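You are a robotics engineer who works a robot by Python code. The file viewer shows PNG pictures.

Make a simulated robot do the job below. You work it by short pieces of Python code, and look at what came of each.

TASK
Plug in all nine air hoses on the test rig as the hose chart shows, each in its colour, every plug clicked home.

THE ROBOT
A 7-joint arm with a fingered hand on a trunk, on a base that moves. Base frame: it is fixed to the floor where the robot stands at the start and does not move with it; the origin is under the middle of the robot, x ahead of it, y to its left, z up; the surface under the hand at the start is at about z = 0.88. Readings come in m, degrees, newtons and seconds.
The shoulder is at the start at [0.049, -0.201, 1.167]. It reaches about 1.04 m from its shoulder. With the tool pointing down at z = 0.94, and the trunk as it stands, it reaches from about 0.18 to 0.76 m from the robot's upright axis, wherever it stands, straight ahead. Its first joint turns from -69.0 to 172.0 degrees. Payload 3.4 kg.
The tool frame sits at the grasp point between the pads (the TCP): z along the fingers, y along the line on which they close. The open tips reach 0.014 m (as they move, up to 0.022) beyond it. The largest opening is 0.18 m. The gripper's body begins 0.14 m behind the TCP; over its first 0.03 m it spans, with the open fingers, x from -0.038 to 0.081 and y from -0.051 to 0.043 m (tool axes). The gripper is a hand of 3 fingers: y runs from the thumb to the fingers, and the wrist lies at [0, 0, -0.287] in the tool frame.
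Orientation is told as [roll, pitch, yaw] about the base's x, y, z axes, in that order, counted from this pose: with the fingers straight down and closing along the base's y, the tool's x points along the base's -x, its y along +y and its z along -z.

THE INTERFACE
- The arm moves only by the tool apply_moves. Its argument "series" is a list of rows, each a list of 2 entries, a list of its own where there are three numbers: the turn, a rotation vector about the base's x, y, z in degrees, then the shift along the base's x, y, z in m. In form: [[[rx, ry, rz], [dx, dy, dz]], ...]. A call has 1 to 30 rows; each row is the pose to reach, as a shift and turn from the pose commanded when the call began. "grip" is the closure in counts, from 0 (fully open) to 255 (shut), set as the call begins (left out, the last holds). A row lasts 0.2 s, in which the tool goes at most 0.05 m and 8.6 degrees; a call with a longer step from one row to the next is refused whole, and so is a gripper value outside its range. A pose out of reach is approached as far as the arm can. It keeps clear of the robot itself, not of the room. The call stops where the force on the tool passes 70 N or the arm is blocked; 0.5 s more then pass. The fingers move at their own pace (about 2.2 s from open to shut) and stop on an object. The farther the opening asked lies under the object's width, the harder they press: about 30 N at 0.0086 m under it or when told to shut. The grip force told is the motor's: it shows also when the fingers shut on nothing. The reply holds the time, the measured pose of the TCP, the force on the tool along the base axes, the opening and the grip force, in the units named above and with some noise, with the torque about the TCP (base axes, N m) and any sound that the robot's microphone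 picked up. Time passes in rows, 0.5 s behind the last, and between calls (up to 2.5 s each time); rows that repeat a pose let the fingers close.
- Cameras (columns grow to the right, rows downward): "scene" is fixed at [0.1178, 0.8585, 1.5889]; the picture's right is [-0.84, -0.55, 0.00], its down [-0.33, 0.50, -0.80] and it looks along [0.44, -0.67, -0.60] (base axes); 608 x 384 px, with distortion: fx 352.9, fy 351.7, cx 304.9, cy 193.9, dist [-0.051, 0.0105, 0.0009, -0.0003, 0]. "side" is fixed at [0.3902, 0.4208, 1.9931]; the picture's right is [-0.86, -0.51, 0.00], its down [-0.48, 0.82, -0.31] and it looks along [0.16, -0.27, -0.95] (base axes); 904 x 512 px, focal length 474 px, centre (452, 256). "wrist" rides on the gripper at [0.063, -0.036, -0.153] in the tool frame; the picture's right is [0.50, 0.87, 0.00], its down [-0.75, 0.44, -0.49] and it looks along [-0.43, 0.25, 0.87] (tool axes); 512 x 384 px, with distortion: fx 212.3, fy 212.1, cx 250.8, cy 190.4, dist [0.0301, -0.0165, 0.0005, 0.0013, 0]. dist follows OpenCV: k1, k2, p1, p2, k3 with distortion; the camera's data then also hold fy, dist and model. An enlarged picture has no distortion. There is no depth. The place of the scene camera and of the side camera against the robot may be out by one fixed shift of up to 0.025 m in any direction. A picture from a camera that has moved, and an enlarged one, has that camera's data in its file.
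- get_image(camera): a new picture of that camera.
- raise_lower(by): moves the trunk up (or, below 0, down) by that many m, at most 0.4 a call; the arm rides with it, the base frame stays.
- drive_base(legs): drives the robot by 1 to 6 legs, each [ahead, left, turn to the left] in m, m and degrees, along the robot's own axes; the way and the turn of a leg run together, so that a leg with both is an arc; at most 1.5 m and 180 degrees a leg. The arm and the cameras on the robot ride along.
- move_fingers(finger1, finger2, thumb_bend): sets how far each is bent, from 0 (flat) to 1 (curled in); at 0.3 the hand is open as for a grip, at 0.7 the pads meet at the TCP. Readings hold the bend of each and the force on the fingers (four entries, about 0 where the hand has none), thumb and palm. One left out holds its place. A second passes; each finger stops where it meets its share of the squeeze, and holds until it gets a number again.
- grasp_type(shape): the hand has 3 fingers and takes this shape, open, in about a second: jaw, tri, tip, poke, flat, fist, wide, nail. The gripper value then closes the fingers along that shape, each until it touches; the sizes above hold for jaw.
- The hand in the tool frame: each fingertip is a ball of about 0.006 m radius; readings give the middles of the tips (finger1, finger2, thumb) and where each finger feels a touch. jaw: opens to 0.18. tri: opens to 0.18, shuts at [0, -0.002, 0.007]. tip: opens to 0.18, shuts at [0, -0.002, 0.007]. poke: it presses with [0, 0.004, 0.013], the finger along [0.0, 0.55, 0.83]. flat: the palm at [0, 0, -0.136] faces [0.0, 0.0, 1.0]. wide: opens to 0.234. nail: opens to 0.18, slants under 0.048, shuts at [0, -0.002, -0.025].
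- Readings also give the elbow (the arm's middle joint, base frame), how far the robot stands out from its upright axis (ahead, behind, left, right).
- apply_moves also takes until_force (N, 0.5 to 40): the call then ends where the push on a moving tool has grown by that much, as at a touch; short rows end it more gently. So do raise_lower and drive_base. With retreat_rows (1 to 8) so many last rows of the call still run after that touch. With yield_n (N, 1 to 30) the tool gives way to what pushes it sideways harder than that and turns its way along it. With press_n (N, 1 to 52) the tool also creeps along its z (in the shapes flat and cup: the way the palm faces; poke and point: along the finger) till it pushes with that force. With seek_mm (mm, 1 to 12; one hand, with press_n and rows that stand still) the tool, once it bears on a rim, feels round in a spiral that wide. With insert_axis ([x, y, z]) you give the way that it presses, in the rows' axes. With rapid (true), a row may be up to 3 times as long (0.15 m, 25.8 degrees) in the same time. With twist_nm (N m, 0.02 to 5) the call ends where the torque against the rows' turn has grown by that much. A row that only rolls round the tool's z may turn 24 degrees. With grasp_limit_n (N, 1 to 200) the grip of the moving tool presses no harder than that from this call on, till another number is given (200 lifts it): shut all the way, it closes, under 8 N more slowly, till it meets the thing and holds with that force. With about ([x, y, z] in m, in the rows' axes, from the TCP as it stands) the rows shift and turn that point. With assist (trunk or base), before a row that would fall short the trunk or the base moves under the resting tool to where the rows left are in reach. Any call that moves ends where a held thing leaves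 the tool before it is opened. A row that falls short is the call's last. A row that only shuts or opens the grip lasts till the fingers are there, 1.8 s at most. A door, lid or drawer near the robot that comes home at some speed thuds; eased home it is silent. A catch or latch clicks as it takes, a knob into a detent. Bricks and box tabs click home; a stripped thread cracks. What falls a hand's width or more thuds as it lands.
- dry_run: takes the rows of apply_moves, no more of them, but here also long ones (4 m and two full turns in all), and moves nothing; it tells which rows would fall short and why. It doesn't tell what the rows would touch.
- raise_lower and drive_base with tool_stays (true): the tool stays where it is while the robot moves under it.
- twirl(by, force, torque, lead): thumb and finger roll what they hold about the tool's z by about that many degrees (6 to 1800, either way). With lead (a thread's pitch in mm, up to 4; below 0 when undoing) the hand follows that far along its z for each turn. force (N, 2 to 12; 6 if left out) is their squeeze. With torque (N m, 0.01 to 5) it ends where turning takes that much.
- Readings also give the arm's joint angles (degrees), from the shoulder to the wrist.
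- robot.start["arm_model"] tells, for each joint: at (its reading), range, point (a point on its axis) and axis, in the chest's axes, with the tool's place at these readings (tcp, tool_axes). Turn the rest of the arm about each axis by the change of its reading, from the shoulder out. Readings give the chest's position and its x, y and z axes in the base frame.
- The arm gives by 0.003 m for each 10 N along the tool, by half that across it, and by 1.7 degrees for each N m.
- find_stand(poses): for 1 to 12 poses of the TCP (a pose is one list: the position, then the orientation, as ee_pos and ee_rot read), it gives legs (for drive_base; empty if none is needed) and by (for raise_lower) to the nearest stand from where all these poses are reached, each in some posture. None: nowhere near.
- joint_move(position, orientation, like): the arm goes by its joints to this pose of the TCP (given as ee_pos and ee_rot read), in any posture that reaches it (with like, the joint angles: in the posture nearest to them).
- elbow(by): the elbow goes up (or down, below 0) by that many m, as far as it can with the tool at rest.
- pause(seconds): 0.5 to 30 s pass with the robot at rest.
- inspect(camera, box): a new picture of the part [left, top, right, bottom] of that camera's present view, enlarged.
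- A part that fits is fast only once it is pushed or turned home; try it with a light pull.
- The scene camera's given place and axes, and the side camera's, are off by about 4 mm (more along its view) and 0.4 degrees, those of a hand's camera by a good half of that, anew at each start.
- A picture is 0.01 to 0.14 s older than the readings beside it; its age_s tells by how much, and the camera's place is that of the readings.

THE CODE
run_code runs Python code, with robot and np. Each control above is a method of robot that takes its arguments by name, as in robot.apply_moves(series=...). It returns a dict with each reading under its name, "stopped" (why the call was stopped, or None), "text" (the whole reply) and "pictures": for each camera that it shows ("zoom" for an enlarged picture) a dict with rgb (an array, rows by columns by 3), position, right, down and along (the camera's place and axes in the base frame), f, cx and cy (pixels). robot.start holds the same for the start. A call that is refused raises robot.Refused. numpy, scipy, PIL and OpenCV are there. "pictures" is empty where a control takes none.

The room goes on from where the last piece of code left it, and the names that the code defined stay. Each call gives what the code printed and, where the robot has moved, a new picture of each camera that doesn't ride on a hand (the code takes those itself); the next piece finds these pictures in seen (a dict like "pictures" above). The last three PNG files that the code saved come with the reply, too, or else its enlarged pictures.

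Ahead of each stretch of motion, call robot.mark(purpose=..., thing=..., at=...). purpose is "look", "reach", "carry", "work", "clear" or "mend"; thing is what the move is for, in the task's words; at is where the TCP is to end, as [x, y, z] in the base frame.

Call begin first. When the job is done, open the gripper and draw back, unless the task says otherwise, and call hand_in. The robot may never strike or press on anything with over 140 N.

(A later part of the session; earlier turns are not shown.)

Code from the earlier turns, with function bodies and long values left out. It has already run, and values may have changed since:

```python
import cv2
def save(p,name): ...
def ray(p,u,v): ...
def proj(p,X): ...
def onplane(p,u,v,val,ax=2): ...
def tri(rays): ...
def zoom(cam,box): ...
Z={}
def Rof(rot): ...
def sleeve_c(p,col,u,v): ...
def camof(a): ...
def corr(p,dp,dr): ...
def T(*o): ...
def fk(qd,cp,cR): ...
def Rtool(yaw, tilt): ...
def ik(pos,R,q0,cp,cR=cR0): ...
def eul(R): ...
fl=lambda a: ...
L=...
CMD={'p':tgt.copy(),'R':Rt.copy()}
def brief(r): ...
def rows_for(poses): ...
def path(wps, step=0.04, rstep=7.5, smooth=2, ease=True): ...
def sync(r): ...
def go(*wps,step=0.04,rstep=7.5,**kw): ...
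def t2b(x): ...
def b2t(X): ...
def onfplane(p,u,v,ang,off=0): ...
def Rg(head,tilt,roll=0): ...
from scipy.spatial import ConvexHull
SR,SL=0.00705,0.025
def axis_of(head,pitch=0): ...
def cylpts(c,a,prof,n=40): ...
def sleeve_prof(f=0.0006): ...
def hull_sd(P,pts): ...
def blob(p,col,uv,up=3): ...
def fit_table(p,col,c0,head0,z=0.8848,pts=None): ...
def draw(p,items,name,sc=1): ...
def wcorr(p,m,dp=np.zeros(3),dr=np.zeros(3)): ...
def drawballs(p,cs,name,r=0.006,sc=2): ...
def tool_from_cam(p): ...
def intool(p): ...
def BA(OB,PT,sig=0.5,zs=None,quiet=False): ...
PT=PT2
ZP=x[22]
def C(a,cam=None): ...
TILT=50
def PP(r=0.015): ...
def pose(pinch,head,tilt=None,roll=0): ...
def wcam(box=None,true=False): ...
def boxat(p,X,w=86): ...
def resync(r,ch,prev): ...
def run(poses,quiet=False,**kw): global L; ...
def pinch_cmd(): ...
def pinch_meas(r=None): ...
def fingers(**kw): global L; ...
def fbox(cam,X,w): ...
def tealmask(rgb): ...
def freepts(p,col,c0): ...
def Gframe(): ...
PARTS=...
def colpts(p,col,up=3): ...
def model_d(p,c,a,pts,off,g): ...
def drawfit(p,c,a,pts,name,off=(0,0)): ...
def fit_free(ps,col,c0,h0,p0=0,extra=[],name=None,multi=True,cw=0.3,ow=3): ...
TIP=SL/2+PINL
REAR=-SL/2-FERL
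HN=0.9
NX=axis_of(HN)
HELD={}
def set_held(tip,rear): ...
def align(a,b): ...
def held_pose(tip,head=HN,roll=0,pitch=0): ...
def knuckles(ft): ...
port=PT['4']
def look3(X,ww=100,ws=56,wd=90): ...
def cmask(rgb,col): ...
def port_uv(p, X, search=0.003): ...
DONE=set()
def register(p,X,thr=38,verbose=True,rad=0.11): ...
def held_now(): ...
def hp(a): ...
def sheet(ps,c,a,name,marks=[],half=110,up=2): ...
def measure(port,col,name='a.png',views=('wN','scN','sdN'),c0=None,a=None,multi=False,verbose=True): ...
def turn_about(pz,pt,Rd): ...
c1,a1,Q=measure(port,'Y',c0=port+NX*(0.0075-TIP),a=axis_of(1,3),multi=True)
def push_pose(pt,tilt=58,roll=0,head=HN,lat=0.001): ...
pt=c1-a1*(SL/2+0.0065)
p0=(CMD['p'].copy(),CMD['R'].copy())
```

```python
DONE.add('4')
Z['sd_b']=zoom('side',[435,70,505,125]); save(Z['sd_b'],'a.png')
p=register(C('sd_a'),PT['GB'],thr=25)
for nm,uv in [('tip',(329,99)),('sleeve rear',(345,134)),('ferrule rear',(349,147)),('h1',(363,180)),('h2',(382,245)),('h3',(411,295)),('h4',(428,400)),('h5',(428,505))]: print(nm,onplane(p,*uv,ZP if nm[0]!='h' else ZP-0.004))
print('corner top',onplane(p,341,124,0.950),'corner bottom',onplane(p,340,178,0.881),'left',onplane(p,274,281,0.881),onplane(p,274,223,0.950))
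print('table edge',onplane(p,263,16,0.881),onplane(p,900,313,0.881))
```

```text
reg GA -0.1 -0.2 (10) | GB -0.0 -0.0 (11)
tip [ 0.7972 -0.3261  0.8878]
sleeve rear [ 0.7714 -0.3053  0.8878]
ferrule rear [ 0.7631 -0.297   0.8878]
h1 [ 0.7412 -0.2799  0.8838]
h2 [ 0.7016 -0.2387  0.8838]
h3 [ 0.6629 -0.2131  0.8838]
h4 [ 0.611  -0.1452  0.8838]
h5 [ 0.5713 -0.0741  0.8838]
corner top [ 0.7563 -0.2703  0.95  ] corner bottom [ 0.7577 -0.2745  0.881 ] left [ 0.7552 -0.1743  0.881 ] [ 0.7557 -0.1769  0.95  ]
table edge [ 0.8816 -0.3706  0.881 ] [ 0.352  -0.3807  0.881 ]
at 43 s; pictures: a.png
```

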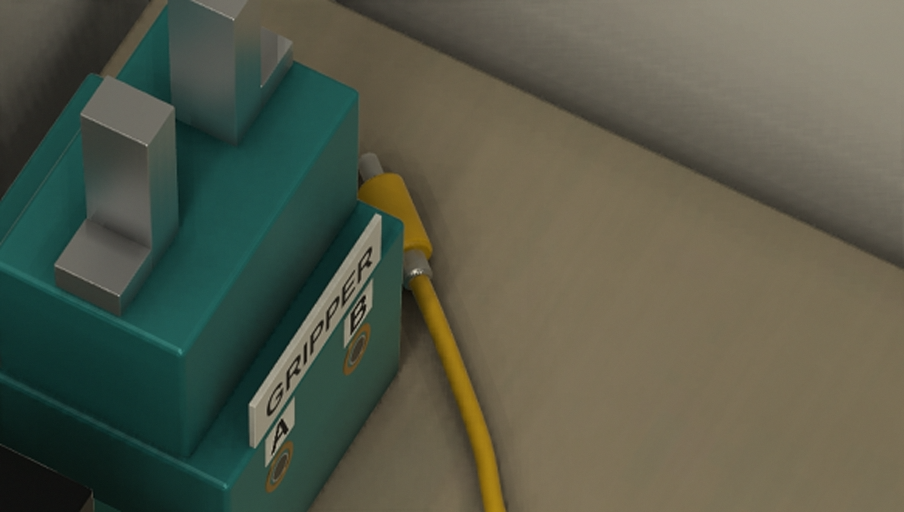

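```python
GO=229
robot.mark(purpose='clear',thing='yellow hose plug in VALVES 4',at=fl(CMD['p']+[-0.02,0,0.06]))
p0=(CMD['p'].copy(),CMD['R'].copy())
r=run([(p0[0]+NX*0.001,p0[1])]*2+[(p0[0]+[-0.003,0,0.008],p0[1]),(p0[0]+[-0.01,-0.002,0.025],p0[1])],grip=GO)
hpnt=np.array([0.7255,-0.2635,ZP]); hh_=-44
robot.mark(purpose='reach',thing='yellow hose, other end',at=fl(pose(hpnt,hh_)[0]))
r=go(pose([0.68,0.10,1.0],-5),pose([0.68,-0.12,1.0],-30),pose(hpnt+[-0.012,0.012,0.045],hh_),step=0.04); print(r['elbow'])
W=wcam(); save(W,'a.png')
Z['w26']=wcam(boxat(C(W),hpnt+[0.02,-0.02,0],130)); draw(C('w26'),[hpnt-[0,0,0.004],np.array([0.7631,-0.297,ZP]),PT['GB']],'b.png')
Z['scN']=zoom('scene',fbox('scene',port-NX*0.02,70)); save(Z['scN'],'c.png')
```

```text
t: 43.9; ee_pos: [0.6986, 0.1371, 0.9567]; ee_rot: [38.9, -47.3, -46.7]; force: [-0.1, 0.3, 0.0]; ft_torque: [-0.02, -0.01, 0.0]; width: 0.0177; grasp_force: 0.0; bend: [0.66, 0.66, 0.66]; finger forces: [0.0, 0.1, 0.0, 0.1, 0.0, 0.1]; fingertips: [[0.014, 0.0082, 0.0071], [-0.0137, 0.0076, 0.0079], [-0.0009, -0.0159, 0.0074]]; joint angles: [79.7, 66.0, -91.2, 129.3, 16.4, -63.5, 22.6]
   >> joints allow a turn about the tool's z of: [250.0, -220.0]
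t: 47.0; ee_pos: [0.7115, -0.2515, 0.9409]; ee_rot: [30.9, -41.6, -85.8]; force: [-0.1, 0.1, 1.1]; ft_torque: [0.01, -0.06, 0.02]; width: 0.0177; grasp_force: 0.1; bend: [0.66, 0.66, 0.66]; finger forces: [0.0, 0.1, 0.1, 0.0, 0.0, 0.1]; fingertips: [[0.014, 0.0082, 0.0071], [-0.0137, 0.0076, 0.0079], [-0.0009, -0.0159, 0.0074]]; joint angles: [83.1, 73.9, -88.1, 98.7, 34.2, -68.2, 23.8]
   >> joints allow a turn about the tool's z of: [150.0, -200.0]
[0.1942, -0.1791, 1.1388]
at 47 s; pictures: scene, side, a.png, b.png, c.png
```

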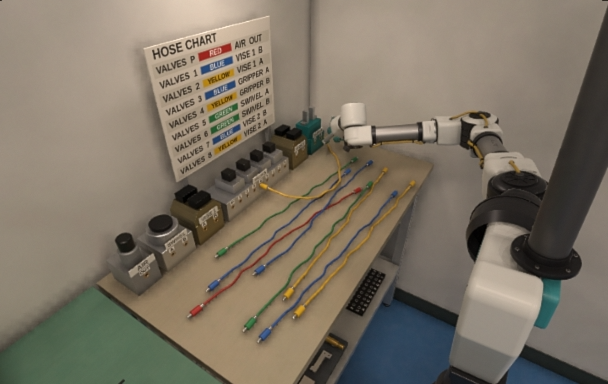

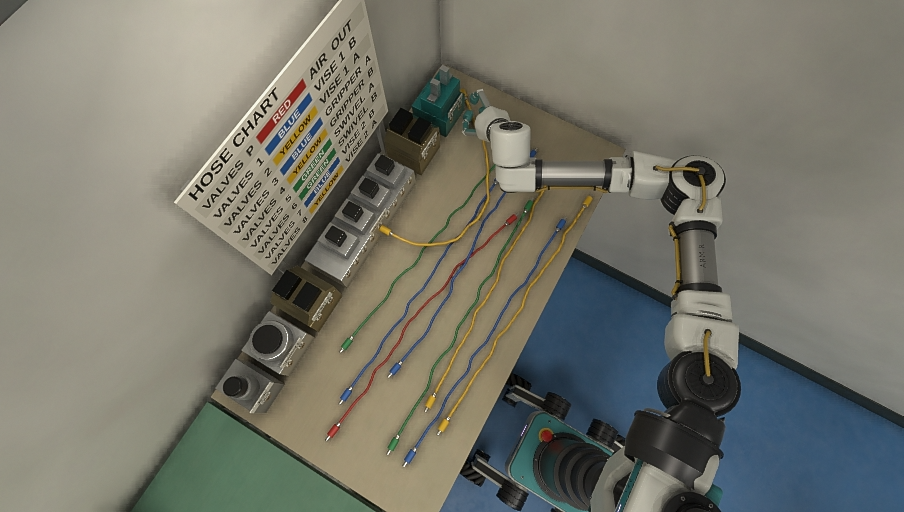

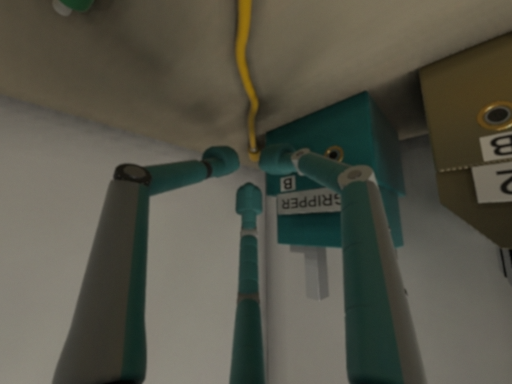

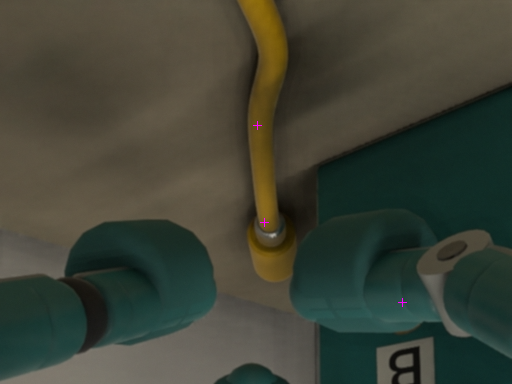

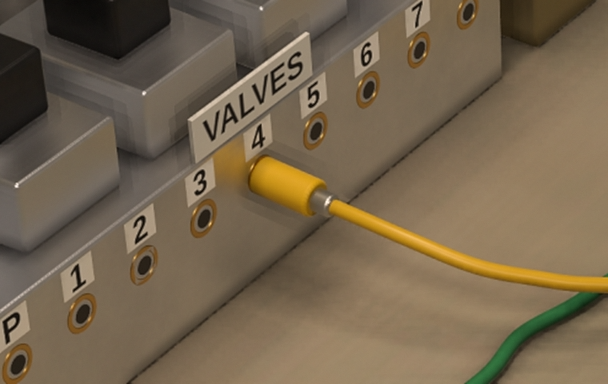

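```python
hpnt=hpnt+np.array([0.0007,0.0007,0])
r=run([pose(hpnt+[-0.006,0.006,0.03],hh_),pose(hpnt+[-0.001,0.001,0.015],hh_),pose(hpnt+[0,0,0.007],hh_)],quiet=True)
r=run([pose(hpnt+[0,0,d],hh_) for d in (0.003,0.0005,-0.001)],until_force=3); print(pinch_meas(),pinch_cmd())
r=fingers(finger1=0.72,thumb_bend=0.72)
Z['wN']=wcam([198,125,304,205]); save(Z['wN'],'a.png')
```

```text
t: 49.5; ee_pos: [0.7268, -0.2631, 0.8988]; ee_rot: [30.8, -41.6, -85.8]; force: [0.5, 0.8, 0.7]; ft_torque: [0.01, 0.04, -0.04]; width: 0.0184; grasp_force: 0.1; bend: [0.66, 0.66, 0.66]; finger forces: [0.0, 0.0, 0.0, 0.0, 1.0, 0.0]; fingertips: [[0.014, 0.0082, 0.0071], [-0.0137, 0.0076, 0.0079], [-0.0006, -0.0148, 0.007]]; joint angles: [79.0, 71.3, -88.7, 92.7, 31.6, -63.0, 25.8]
   >> touch: [-, -, [0.0041, -0.0169, 0.0143]] | joints allow a turn about the tool's z of: [280.0, -210.0] | stopped in row 3: the force on the tool changed by as much as was asked; the commanded pose now lies on the row's line, as far along as the tool got
[ 0.7272 -0.2635  0.8886] [ 0.7262 -0.2628  0.8886]
t: 50.4; ee_pos: [0.7252, -0.2629, 0.8978]; ee_rot: [30.8, -41.6, -85.8]; force: [-0.7, 1.3, -0.1]; ft_torque: [-0.02, 0.03, 0.03]; width: 0.0; grasp_force: 0.1; bend: [0.7, 0.66, 0.7]; finger forces: [0.1, 0.0, 0.0, 0.0, 0.1, 0.1]; fingertips: [[0.0051, 0.0055, 0.0063], [-0.0137, 0.0076, 0.0079], [0.0005, -0.0063, 0.0082]]; joint angles: [79.0, 71.4, -88.7, 92.9, 31.5, -63.1, 25.9]
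   >> mean force: [-0.1, 0.01, 0.2]
at 50 s; pictures: scene, side, a.png
```

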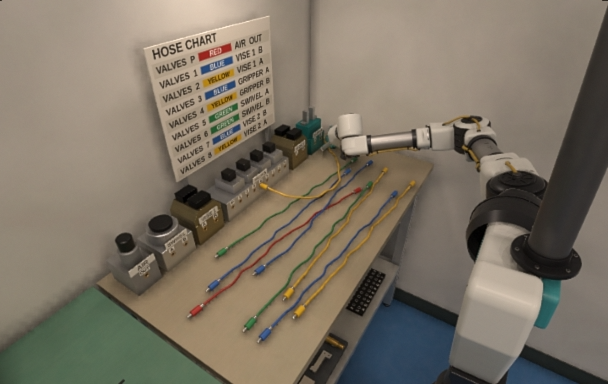

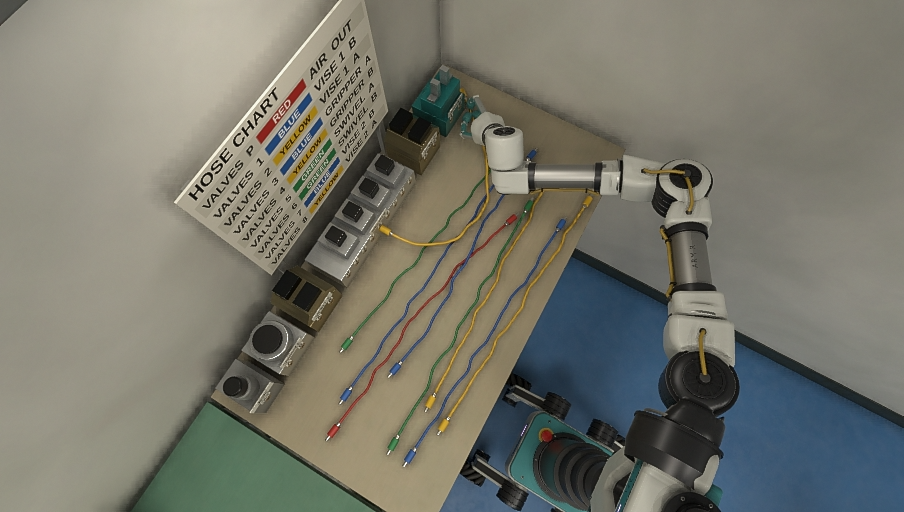

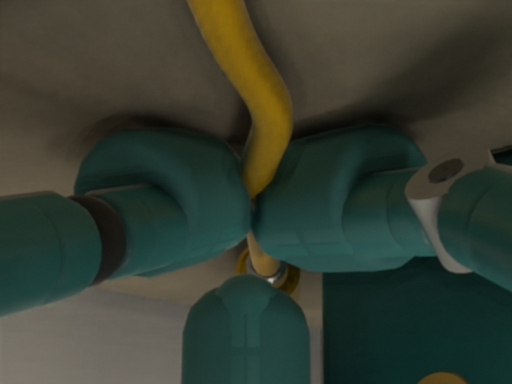

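```python
g0=pinch_cmd()
robot.mark(purpose='carry',thing='yellow hose, drawn clear of the GRIPPER',at=fl(CMD['p']+[-0.05,-0.02,0]))
r=run([pose(g0+[0,0,-0.0015],hh_)]+[pose(g0+np.array([-0.05,-0.018,0])*f_+[0,0,-0.0015],hh_-4*f_) for f_ in (0.1,0.3,0.55,0.8,0.95,1)])
Z['wN']=wcam([178,110,324,220]); save(Z['wN'],'a.png')
Z['sd_b']=zoom('side',[440,70,530,140]); save(Z['sd_b'],'b.png')
Z['sc_a']=zoom('scene',[305,115,365,165]); save(Z['sc_a'],'c.png')
```

```text
t: 52.4; ee_pos: [0.6761, -0.2807, 0.897]; ee_rot: [30.8, -41.4, -89.9]; force: [0.8, 0.1, 0.3]; ft_torque: [0.0, 0.03, -0.02]; width: 0.0; grasp_force: 0.0; bend: [0.7, 0.66, 0.7]; finger forces: [0.1, 0.1, 0.0, 0.0, 0.1, 0.0]; fingertips: [[0.0051, 0.0055, 0.0063], [-0.0137, 0.0076, 0.0079], [0.0005, -0.0063, 0.0082]]; joint angles: [76.8, 77.2, -87.9, 99.5, 30.3, -66.1, 30.2]
   >> joints allow a turn about the tool's z of: [150.0, -210.0]
at 52 s; pictures: scene, side, a.png, b.png, c.png
```

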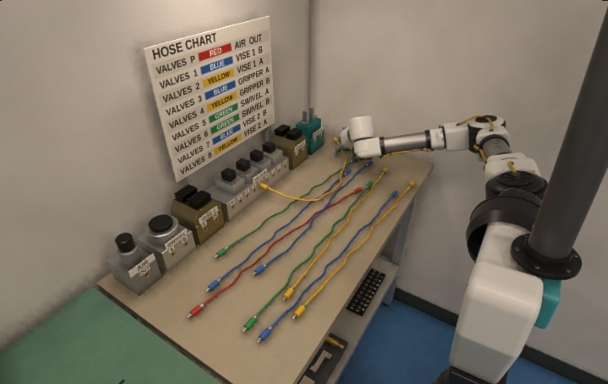

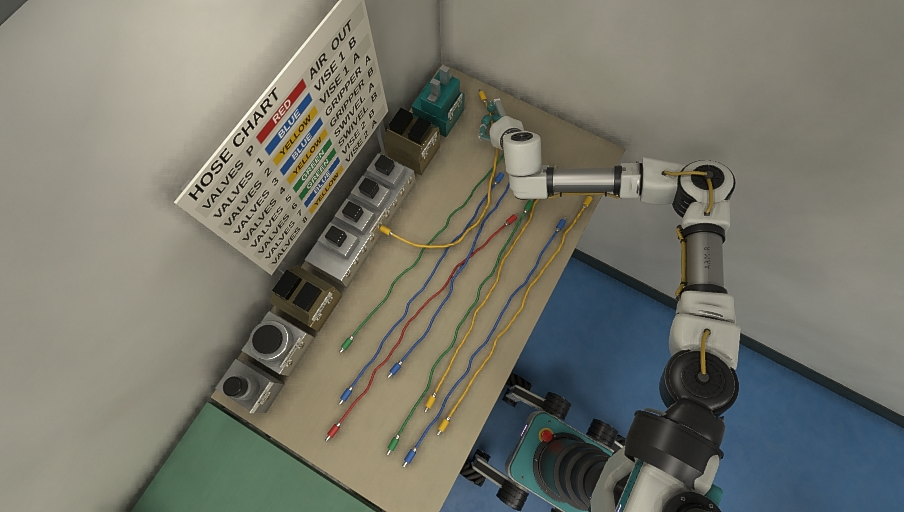

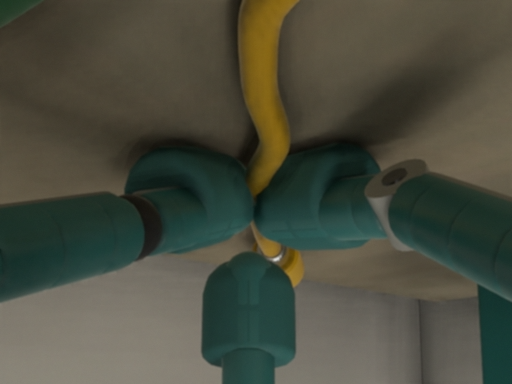

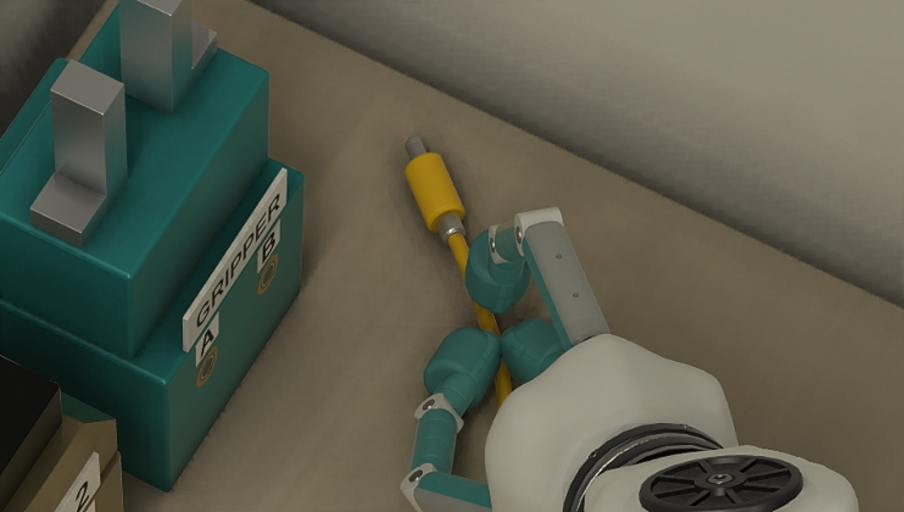

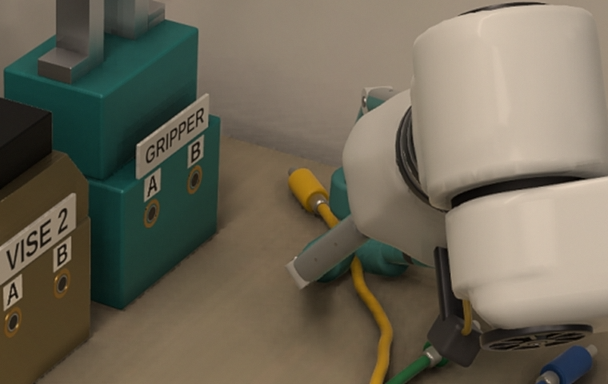

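```python
def locate(col,c0,h0,cam='side',name=None,z=None):
    z=ZP if z is None else z
    if cam=='wrist': p=C(wcam(boxat(C(wcam()),c0,110)))
    else: p=C(zoom(cam,fbox(cam,c0,110 if cam=='side' else 70)),cam)
    c,h,e,g=fit_table(p,col,c0,h0,z=z)
    print(cam,'centre',c,'d',np.round((c-c0)*1000,1)[:2],'head %.1f med %.2f grow %.2f'%(h,e,g))
    if name: sheet([p],c,axis_of(h),name,half=130)
    return c,h,p
BACK=SL/2+0.0062
c,h,_=locate('Y',onplane(C('sd_b'),435,190,ZP),-36,name='a.png')
g=c-axis_of(h)*BACK
robot.mark(purpose='reach',thing='yellow hose plug',at=fl(pose(g,h)[0]))
g0=pinch_cmd()
r=run([pose(g0+[0,0,0.006],hh_-4)]+path([pose(g0+[0.005,-0.005,0.02],hh_-2),pose(g-axis_of(h)*0.008+[0,0,0.03],h)],step=0.015,ease=False)[1:],grip=GO)
c2,h2,_=locate('Y',c,h,'wrist',name='b.png')
c3,h3,_=locate('Y',c,h,'side',name='c.png')
```

```text
side centre [ 0.7327 -0.3297  0.8878] d [-0.   0.9] head -40.1 med 0.21 grow 0.42
t: 53.8; ee_pos: [0.7122, -0.314, 0.9268]; ee_rot: [30.7, -41.4, -82.1]; force: [0.1, -0.5, 0.4]; ft_torque: [-0.01, 0.0, 0.02]; width: 0.0185; grasp_force: 0.2; bend: [0.66, 0.66, 0.66]; finger forces: [0.1, 0.0, 0.0, 0.0, 0.0, 0.1]; fingertips: [[0.0135, 0.0083, 0.0077], [-0.0132, 0.0068, 0.0073], [0.0001, -0.0167, 0.0066]]; joint angles: [79.5, 76.5, -85.3, 91.2, 37.0, -56.9, 15.0]
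   >> joints allow a turn about the tool's z of: [160.0, -190.0]
wrist centre [ 0.7308 -0.333   0.8878] d [-1.9 -3.3] head -46.5 med 2.55 grow -2.78
side centre [ 0.7306 -0.3334  0.8878] d [-2.1 -3.7] head -44.6 med 0.35 grow 0.05
at 54 s; pictures: scene, side, a.png, b.png, c.png
```

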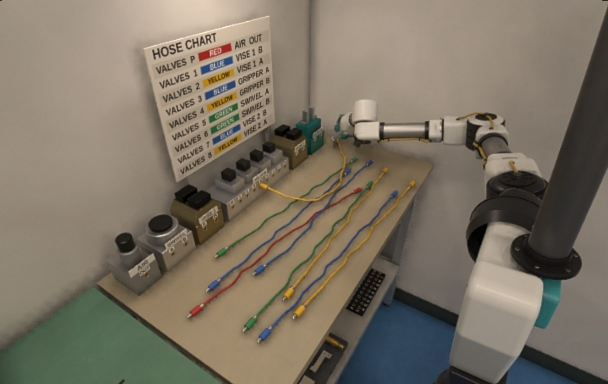

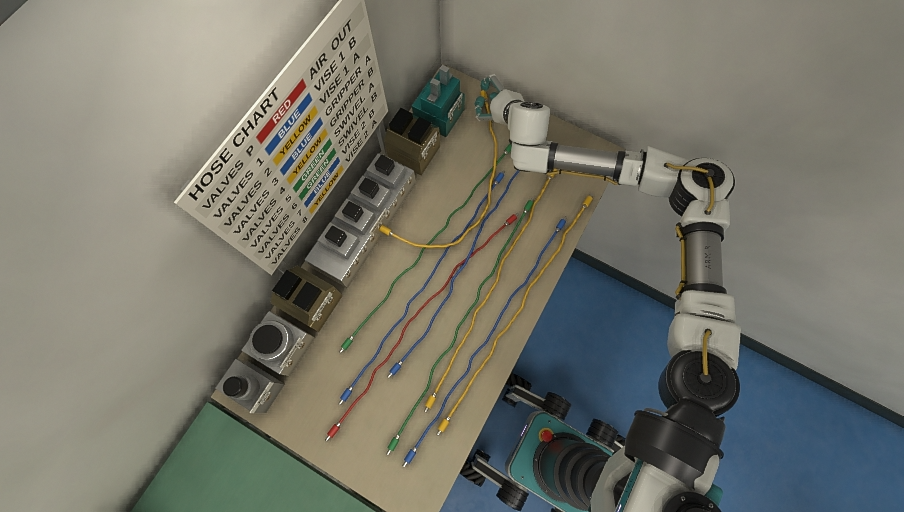

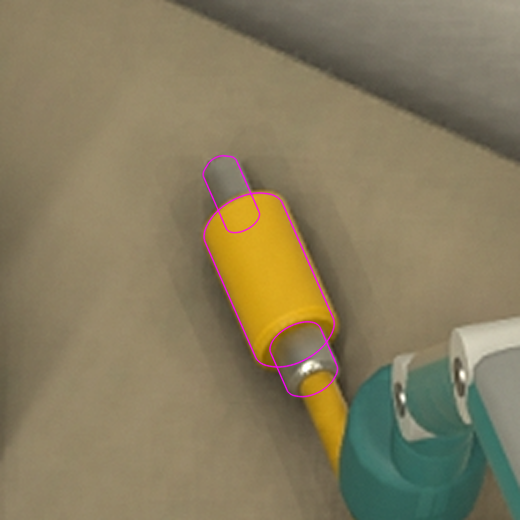

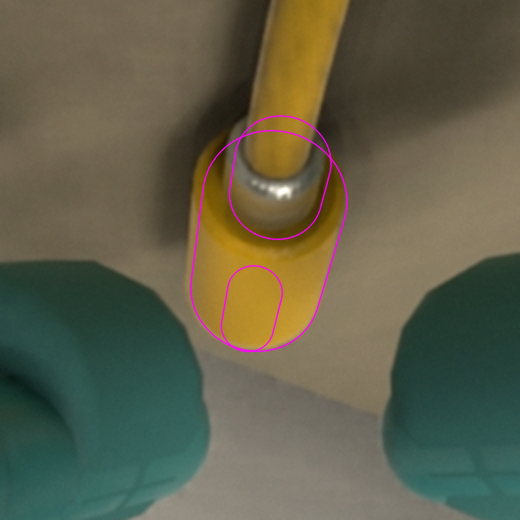

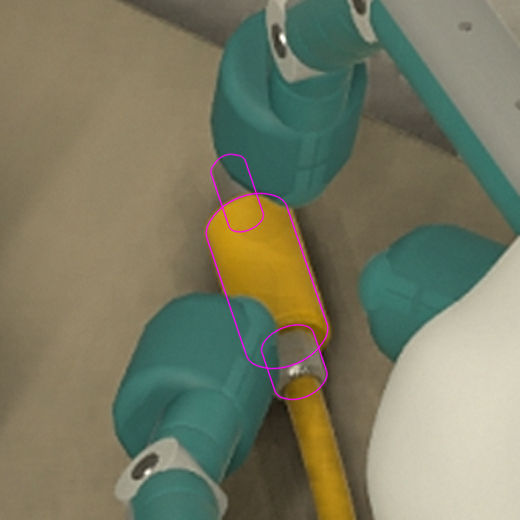

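```python
ZG=0.8882
def descend(c,h,hh=None,zg=None,dl=0):
    hh=h if hh is None else hh
    g=c-axis_of(h)*BACK+axis_of(h+90)*dl; g[2]=ZG if zg is None else zg
    g0=pinch_cmd(); d=g0-g
    run([pose(g+d*[0.45,0.45,0.72],hh),pose(g+d*[0.05,0.05,0]+[0,0,0.0135],hh)],quiet=True)
    r=run([pose(g+[0,0,dz],hh) for dz in (0.0085,0.004,0.001,0)],until_force=4); print('pinch err',np.round((pinch_meas()-g)*1000,1))
    return r
r=descend(c3,h3)
Z['wN']=wcam([208,130,294,195]); save(Z['wN'],'a.png')
r=fingers(finger1=0.73,thumb_bend=0.73)
Z['wN']=wcam([208,130,294,195]); save(Z['wN'],'b.png')
Z['sdN']=zoom('side',fbox('side',c3,80)); save(Z['sdN'],'c.png')
```

```text
t: 56.0; ee_pos: [0.7171, -0.3206, 0.8983]; ee_rot: [30.7, -41.6, -86.4]; force: [-0.9, 0.0, 0.5]; ft_torque: [0.01, 0.0, 0.01]; width: 0.0185; grasp_force: 0.1; bend: [0.66, 0.66, 0.66]; finger forces: [0.0, 0.0, 0.0, 0.0, 0.2, 0.0]; fingertips: [[0.0135, 0.0083, 0.0077], [-0.0132, 0.0068, 0.0073], [0.0001, -0.0167, 0.0066]]; joint angles: [76.8, 73.4, -85.8, 87.4, 33.6, -57.7, 20.8]
   >> joints allow a turn about the tool's z of: [160.0, -200.0]
pinch err [ 0.2 -0.7 -0.1]
t: 57.2; ee_pos: [0.717, -0.3207, 0.8984]; ee_rot: [30.8, -41.6, -86.5]; force: [0.9, 0.2, -0.9]; ft_torque: [-0.02, -0.03, 0.01]; width: 0.0002; grasp_force: 0.1; bend: [0.72, 0.66, 0.72]; finger forces: [0.1, 0.0, 0.0, 0.0, 0.0, 0.0]; fingertips: [[-0.0034, 0.0061, 0.0048], [-0.0138, 0.0076, 0.0082], [-0.0001, -0.0023, 0.005]]; joint angles: [76.8, 73.4, -85.8, 87.4, 33.6, -57.7, 20.8]
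   >> mean force: [0.01, -0.02, 0.02]
at 57 s; pictures: scene, side, a.png, b.png, c.png
```

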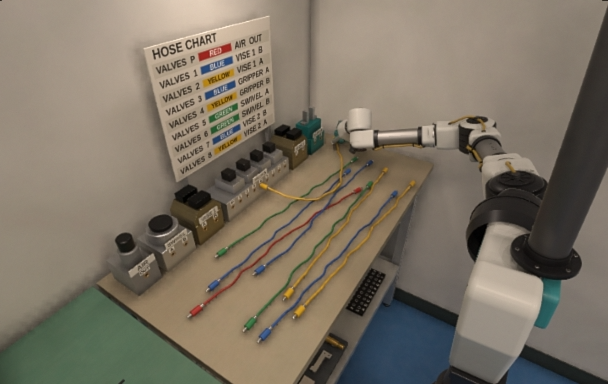

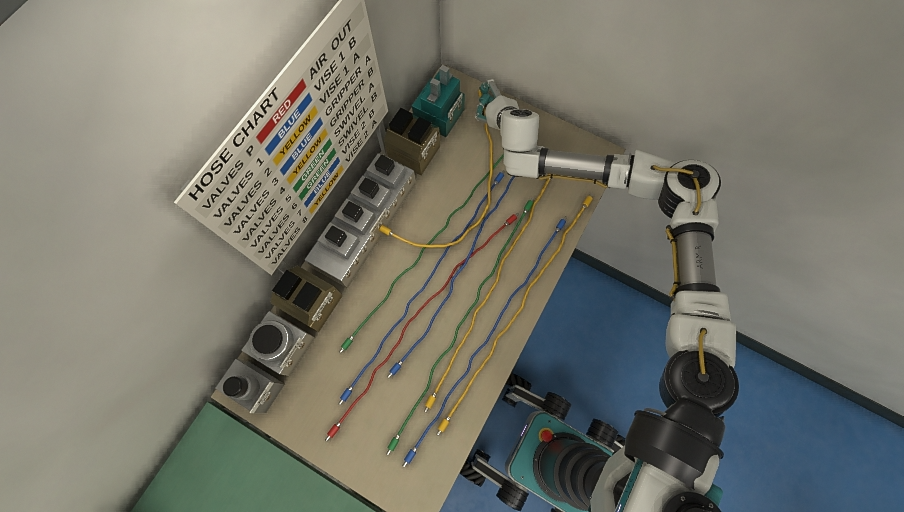

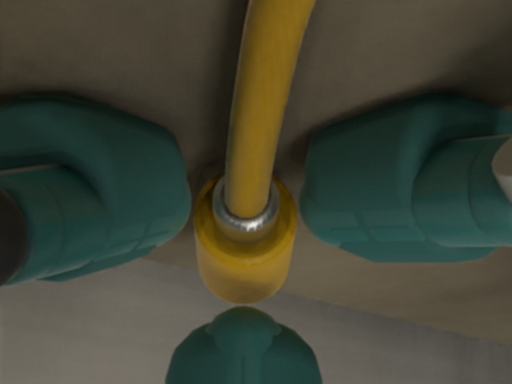

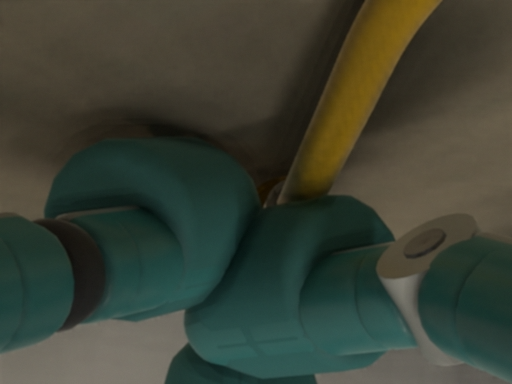

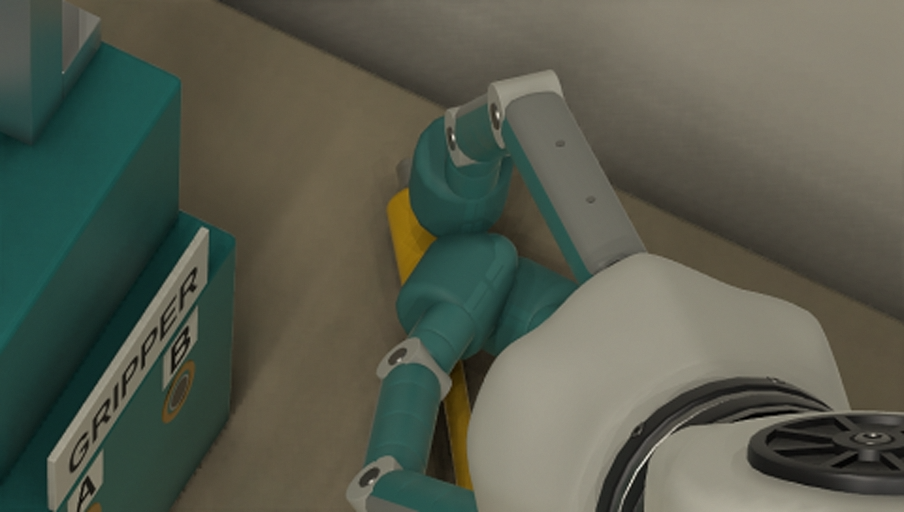

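```python
robot.mark(purpose='mend',thing='yellow hose plug',at=fl(CMD['p']))
g0=pinch_cmd(); hh_=h3
r=run([pose(g0+[0,0,0.008],hh_),pose(g0-axis_of(hh_)*0.004+[0,0,0.02],hh_),pose(g0-axis_of(hh_)*0.008+[0,0,0.028],hh_)],grip=GO)
c3,h3,_=locate('Y',c3,h3,'side',name='a.png')
c2,h2,pw=locate('Y',c3,h3,'wrist',name='b.png'); sheet([pw],c3,axis_of(h3),'c.png',half=130)
```

```text
t: 58.5; ee_pos: [0.7112, -0.3147, 0.9268]; ee_rot: [30.8, -41.6, -86.5]; force: [1.2, -0.7, -0.1]; ft_torque: [0.03, 0.03, 0.0]; width: 0.018; grasp_force: 0.1; bend: [0.66, 0.66, 0.66]; finger forces: [0.1, 0.0, 0.0, 0.0, 0.0, 0.0]; fingertips: [[0.0136, 0.0073, 0.0073], [-0.0133, 0.008, 0.0078], [0.0003, -0.0165, 0.0068]]; joint angles: [80.1, 74.7, -86.6, 90.3, 35.3, -60.6, 19.6]
   >> joints allow a turn about the tool's z of: [160.0, -200.0]
side centre [ 0.7312 -0.3348  0.8878] d [ 0.6 -1.4] head 31.4 med 48.83 grow 414.61
wrist centre [ 0.748  -0.3516  0.8878] d [ 16.8 -16.7] head 41.3 med 25.14 grow 200.83
at 58 s; pictures: scene, side, a.png, b.png, c.png
```

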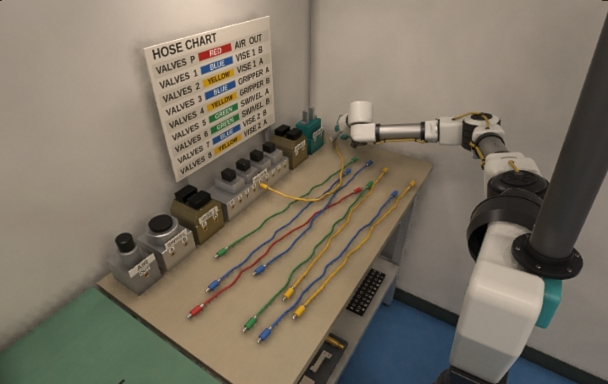

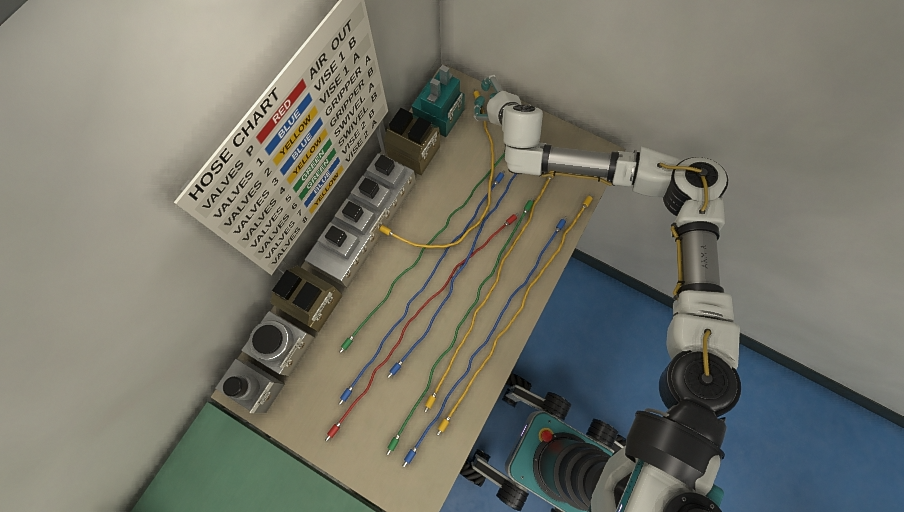

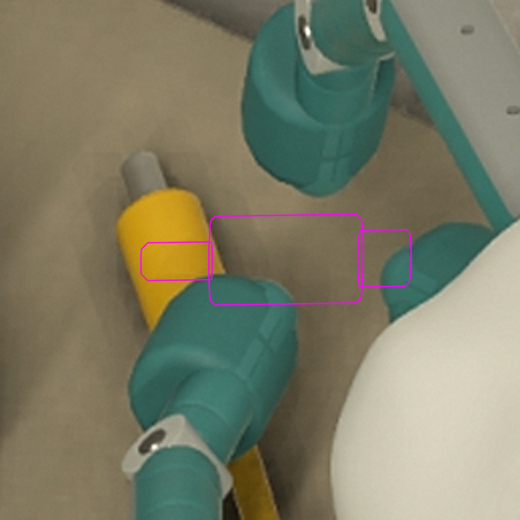

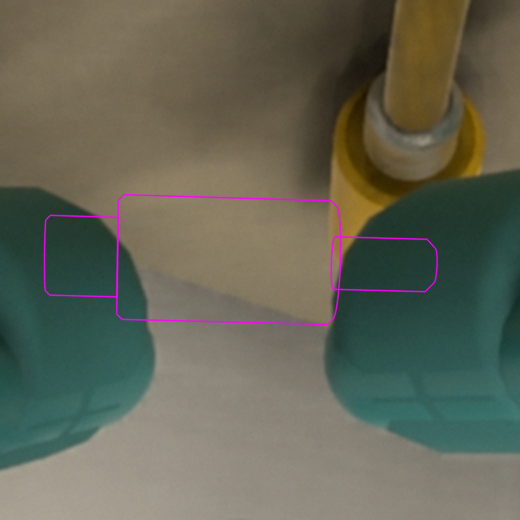

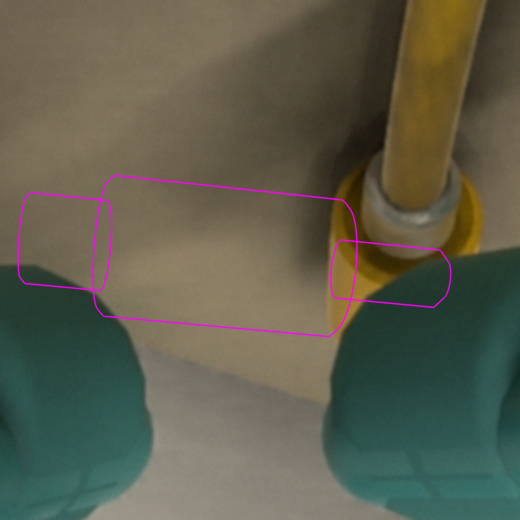

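```python
from scipy.optimize import minimize
def colmap(p,col):
    rgb=np.asarray(p['rgb']).astype(np.uint8); f=cv2.GaussianBlur(rgb.astype(np.float32),(0,0),0.8)+3; R,G,B=f[...,0],f[...,1],f[...,2]
    m={'Y':((R-B)/(R+B)-0.30)/0.30,'B':((B-R)/(B+R)+0.08)/0.40,'R':((R-G)/(R+G)-0.14)/0.28,'G':((G-R)/(G+R)-0.02)/0.26}[col]
    hsv=cv2.cvtColor(np.clip(f-3,0,255).astype(np.uint8),cv2.COLOR_RGB2HSV).astype(int); h,s=hsv[...,0],hsv[...,1]
    if col=='Y': m=np.where((h<9)|(h>172),0,m)
    if col=='G': m=np.where((h>95)&(h<135),0,m)
    t=cv2.morphologyEx(((h>=79)&(h<=97)&(s>60)).astype(np.uint8),cv2.MORPH_OPEN,np.ones((5,5),np.uint8))
    ok=1-cv2.GaussianBlur(cv2.dilate(t,np.ones((5,5),np.uint8)).astype(np.float32),(0,0),1.0)
    return np.clip(m,0,1).astype(np.float32),ok.astype(np.float32)
def outline(P,nper):
    V=P[ConvexHull(P).vertices]; V=np.vstack([V,V[:1]]); d=np.diff(V,axis=0); l=np.hypot(*d.T); s=np.r_[0,np.cumsum(l)]
    u=(np.arange(nper)+0.5)/nper*s[-1]; i=np.searchsorted(s,u)-1
    pts=V[i]+d[i]*((u-s[i])/l[i])[:,None]; nn=np.c_[d[i,1],-d[i,0]]/l[i,None]
    return pts,nn,s[-1]/nper
def edges(p,c,a):
    # points and normals that point from colour to not-colour, with weights
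    H=[proj(p,cylpts(c,a,pr,n=32)) for pr in PARTS]; sc=p['f']/np.linalg.norm(c-p['position'])/1000
    behind=(c-p['position'])@a>0; occ=H[1] if behind else H[2]
    P,N,w=outline(H[0],90); W=np.clip(hull_sd(occ,P)/sc*2,0,1)
    if behind: W=W*np.clip(hull_sd(proj(p,cylpts(c,a,[(REAR,.0035),(REAR-.05,.005)],n=12)),P)/sc,0,1)
    P2,N2,w2=outline(occ,50); W2=np.clip(-hull_sd(H[0],P2)/sc*1.5,0,1)*0.6
    if behind: W2=W2*np.clip(hull_sd(proj(p,cylpts(c,a,[(REAR,.003),(REAR-.05,.004)],n=12)),P2)/sc,0,1)
    P3,N3,w3=outline(H[3],40); end=proj(p,c+a*REAR); W3=(np.hypot(*(P3-end).T)<3.3*sc)*np.clip(-hull_sd(H[1],P3)/sc*2+1,0,1)*(0.8 if behind else 0)
    tail=proj(p,c+a*(REAR-0.01))-end; W3=W3*(N3@tail/np.linalg.norm(tail)<0.3)
    return np.vstack([P,P2,P3]),np.vstack([N,-N2,N3]),np.r_[W*w,W2*w2,W3*w3]/sc,sc
def samp(im,U): return cv2.remap(im,U[...,0].astype(np.float32).reshape(-1,U.shape[-2]),U[...,1].astype(np.float32).reshape(-1,U.shape[-2]),cv2.INTER_LINEAR,borderMode=cv2.BORDER_CONSTANT,borderValue=0)
def escore(M,E,dmm,D=None):
    P,N,W,sc=E; D=np.zeros((1,2)) if D is None else D; tot=0
    for f_ in (0.33,0.66,1.0):
        Ui=(P-N*dmm*f_*sc)[None]+D[:,None]; Uo=(P+N*dmm*f_*sc)[None]+D[:,None]
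        tot=tot+((samp(M[0],Ui)-samp(M[0],Uo))*samp(M[1],Ui)*samp(M[1],Uo))@W
    return tot/3
def fit_table2(p,col,c0,h0,z=None,rng=0.02,hr=24):
    z=ZP if z is None else z; M=colmap(p,col); best=None
    for h in h0+np.arange(-hr,hr+1,8):
        E=edges(p,c0,axis_of(h)); sc=E[3]; gr=np.arange(-rng*1000,rng*1000+.1,0.8)*sc
        D=np.array(np.meshgrid(gr,gr)).reshape(2,-1).T; s=escore(M,E,2.0,D)
        if best is None or s.max()>best[0]: best=(s.max(),h,D[s.argmax()])
    c=onplane(p,*(proj(p,c0)+best[2]),z); x=np.array([c[0]*1000,c[1]*1000,best[1]/4])
    for dmm in (1.8,0.8):
        f=lambda x:-escore(M,edges(p,np.array([x[0]/1000,x[1]/1000,z]),axis_of(x[2]*4)),dmm)[0]
        s=minimize(f,x,method='Nelder-Mead',options=dict(initial_simplex=np.vstack([x,x+np.eye(3)*dmm*0.6]),xatol=0.02,fatol=0.005)); x=s.x
    return np.array([x[0]/1000,x[1]/1000,z]),x[2]*4,-s.fun
def locate(col,c0,h0,cam='side',name=None,z=None,rng=0.02,hr=24):
    if cam=='wrist': p=C(wcam(boxat(C(wcam()),c0,110)))
    else: p=C(zoom(cam,fbox(cam,c0,110 if cam=='side' else 70)),cam)
    c,h,s=fit_table2(p,col,c0,h0,z,rng,hr)
    print(cam,'centre',c,'d',np.round((c-c0)*1000,1)[:2],'head %.1f score %.1f'%(h,s))
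    if name: sheet([p],c,axis_of(h),name,half=130)
    return c,h,p
import time; t0=time.time()
c3,h3,_=locate('Y',np.array([0.7306,-0.3334,ZP]),-44,'side',name='a.png')
c2,h2,pw=locate('Y',c3,h3,'wrist',name='b.png',rng=0.006,hr=8); print(time.time()-t0)
```

```text
side centre [ 0.7454 -0.3227  0.8878] d [14.8 10.7] head -44.5 score 39.4
wrist centre [ 0.745  -0.3224  0.8878] d [-0.3  0.3] head -43.2 score 31.2
2.782470941543579
at 58 s; pictures: a.png, b.png
```

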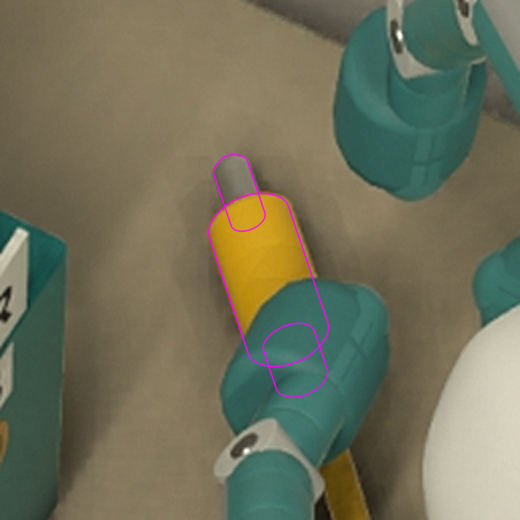

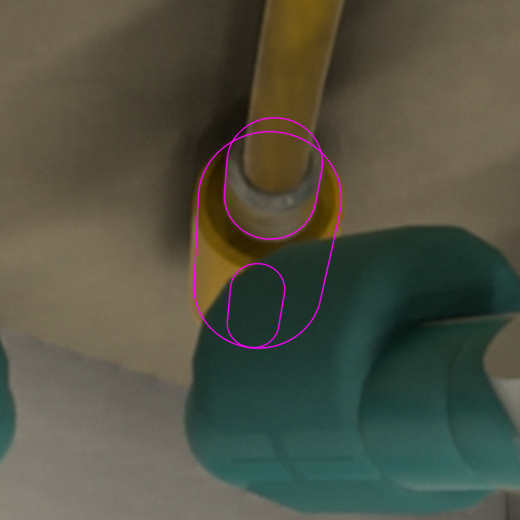

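```python
c3=(c3+c2)/2; h3=(h3+h2)/2
robot.mark(purpose='reach',thing='yellow hose plug',at=fl(pose(c3-axis_of(h3)*BACK,h3)[0]))
def descend(c,h,hh=None,zg=None,dl=0,back=None):
    hh=h if hh is None else hh
    g=c-axis_of(h)*(BACK if back is None else back)+axis_of(h+90)*dl; g[2]=ZG if zg is None else zg
    g0=pinch_cmd(); d=g0-g
    run([pose(g+d*[0.55,0.55,0.85],hh),pose(g+d*[0.15,0.15,0]+[0,0,max(0.018,d[2]*0.55)],hh),pose(g+[0,0,0.012],hh)],quiet=True)
    r=run([pose(g+[0,0,dz],hh) for dz in (0.007,0.003,0.0005,0)],until_force=4); print('pinch err',np.round((pinch_meas()-g)*1000,1))
    return r
r=descend(c3,h3,zg=0.8876,back=SL/2+0.0055)
Z['wN']=wcam([208,130,294,195]); save(Z['wN'],'a.png')
r=fingers(finger1=0.688,thumb_bend=0.695)
Z['wN']=wcam([208,130,294,195]); save(Z['wN'],'b.png')
Z['sdN']=zoom('side',fbox('side',c3,80)); save(Z['sdN'],'c.png')
```

```text
t: 60.8; ee_pos: [0.7327, -0.3098, 0.8991]; ee_rot: [30.7, -41.6, -85.9]; force: [-0.3, -0.3, 0.8]; ft_torque: [-0.04, 0.05, -0.02]; width: 0.018; grasp_force: 0.0; bend: [0.66, 0.66, 0.66]; finger forces: [0.0, 0.1, 0.0, 0.0, 0.9, 0.1]; fingertips: [[0.0136, 0.0073, 0.0073], [-0.0133, 0.008, 0.0078], [0.0003, -0.0165, 0.0068]]; joint angles: [77.8, 71.1, -86.8, 85.4, 33.9, -57.7, 20.6]
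   >> touch: [-, -, [0.0042, -0.017, 0.0138]] | joints allow a turn about the tool's z of: [160.0, -200.0]
pinch err [ 0.8 -0.1  1.3]
t: 62.1; ee_pos: [0.7323, -0.309, 0.8974]; ee_rot: [30.7, -41.4, -85.9]; force: [-0.1, -0.9, 0.4]; ft_torque: [0.02, 0.0, 0.01]; width: 0.0025; grasp_force: 3.5; bend: [0.7, 0.66, 0.68]; finger forces: [3.6, 0.0, 0.0, 0.0, 3.8, 0.1]; fingertips: [[0.0071, 0.0041, 0.0055], [-0.0133, 0.008, 0.0078], [-0.0006, -0.0119, 0.0075]]; joint angles: [77.8, 71.1, -86.8, 85.4, 33.9, -57.7, 20.7]
   >> mean force: [-0.31, 0.01, 0.27] | touch: [[0.0063, 0.0003, 0.0072], -, [0.0015, -0.008, 0.0083]]
at 62 s; pictures: scene, side, a.png, b.png, c.png
```

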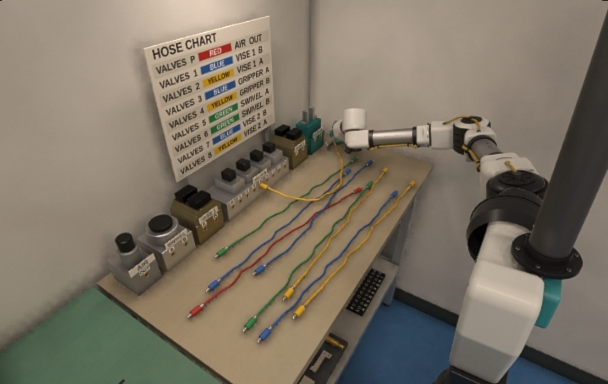

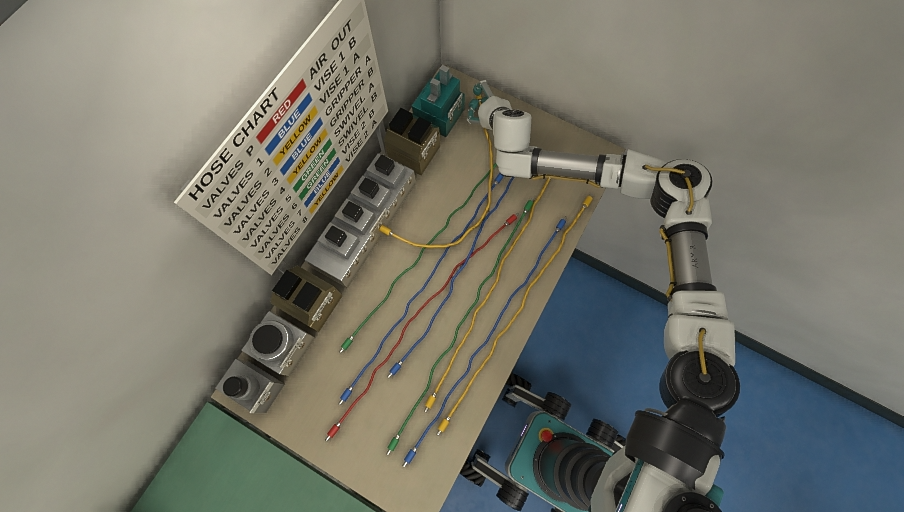

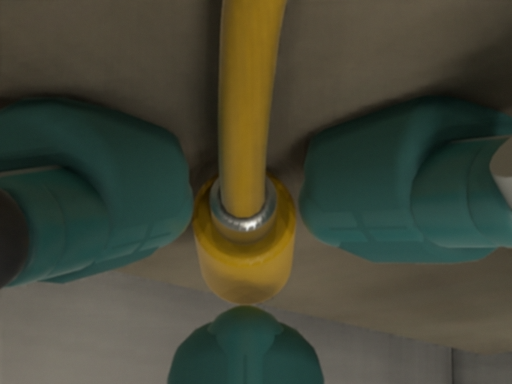

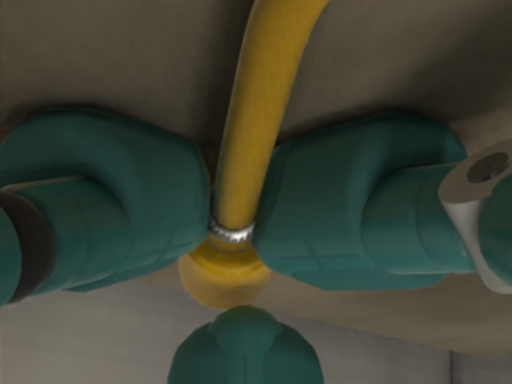

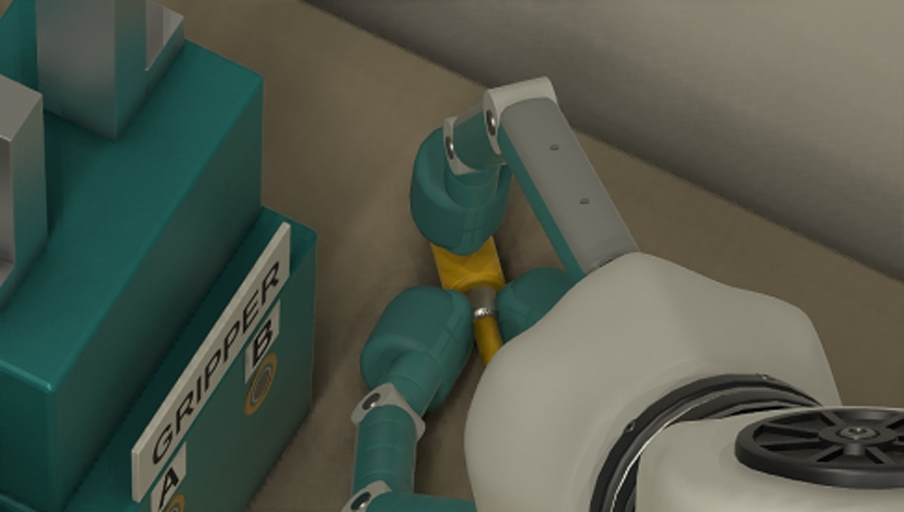

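```python
r=fingers(thumb_bend=0.72)
Z['wN']=wcam([208,130,294,195]); save(Z['wN'],'a.png')
if r['finger forces'][0]>3:
    port=PT['GB']; col='Y'
    HELD['tip']=PP(0.009)+Rg(0,TILT).T@np.array([0.042,0,0]); HELD['a']=Rg(0,TILT).T@np.array([1.,0,0])
    robot.mark(purpose='carry',thing='yellow hose plug to GRIPPER B',at=fl(held_pose(port)[0]))
    g0=pinch_cmd()
    r=go(pose(g0+[-0.005,0.003,0.02],h3),held_pose([0.715,-0.30,0.935],-25),held_pose(port-NX*0.025),step=0.02,rstep=6)
    look3(port-NX*0.035)
```

```text
t: 63.0; ee_pos: [0.7341, -0.3089, 0.9008]; ee_rot: [31.2, -41.5, -86.2]; force: [1.9, 0.6, 6.7]; ft_torque: [0.01, -0.09, -0.01]; width: 0.0037; grasp_force: 9.4; bend: [0.64, 0.66, 0.75]; finger forces: [12.1, 0.0, 0.1, 0.0, 6.6, 0.0]; fingertips: [[0.0169, 0.0077, 0.0089], [-0.0133, 0.008, 0.0078], [0.0, 0.0092, 0.0009]]; joint angles: [77.9, 71.1, -86.7, 85.4, 33.8, -57.6, 20.8]
   >> mean force: [0.45, 0.02, 2.04] | touch: [[0.0165, 0.0057, 0.0117], -, [0.004, 0.008, 0.0082]]
t: 64.1; ee_pos: [0.7199, -0.3036, 0.9169]; ee_rot: [30.6, -41.3, -83.4]; force: [-0.1, 0.5, 0.0]; ft_torque: [0.01, -0.03, -0.03]; width: 0.0; grasp_force: 0.0; bend: [0.69, 0.66, 0.71]; finger forces: [0.0, 0.0, 0.0, 0.0, 0.1, 0.0]; fingertips: [[0.0103, -0.0023, 0.0074], [-0.0133, 0.008, 0.0078], [0.0004, -0.0031, 0.006]]; joint angles: [78.2, 74.4, -85.2, 90.3, 35.1, -58.2, 18.0]
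   >> joints allow a turn about the tool's z of: [160.0, -200.0] | stopped in row 4: the held thing left the tool; the commanded pose is now the measured one
at 64 s; pictures: scene, side, a.png, b.png, c.png
```

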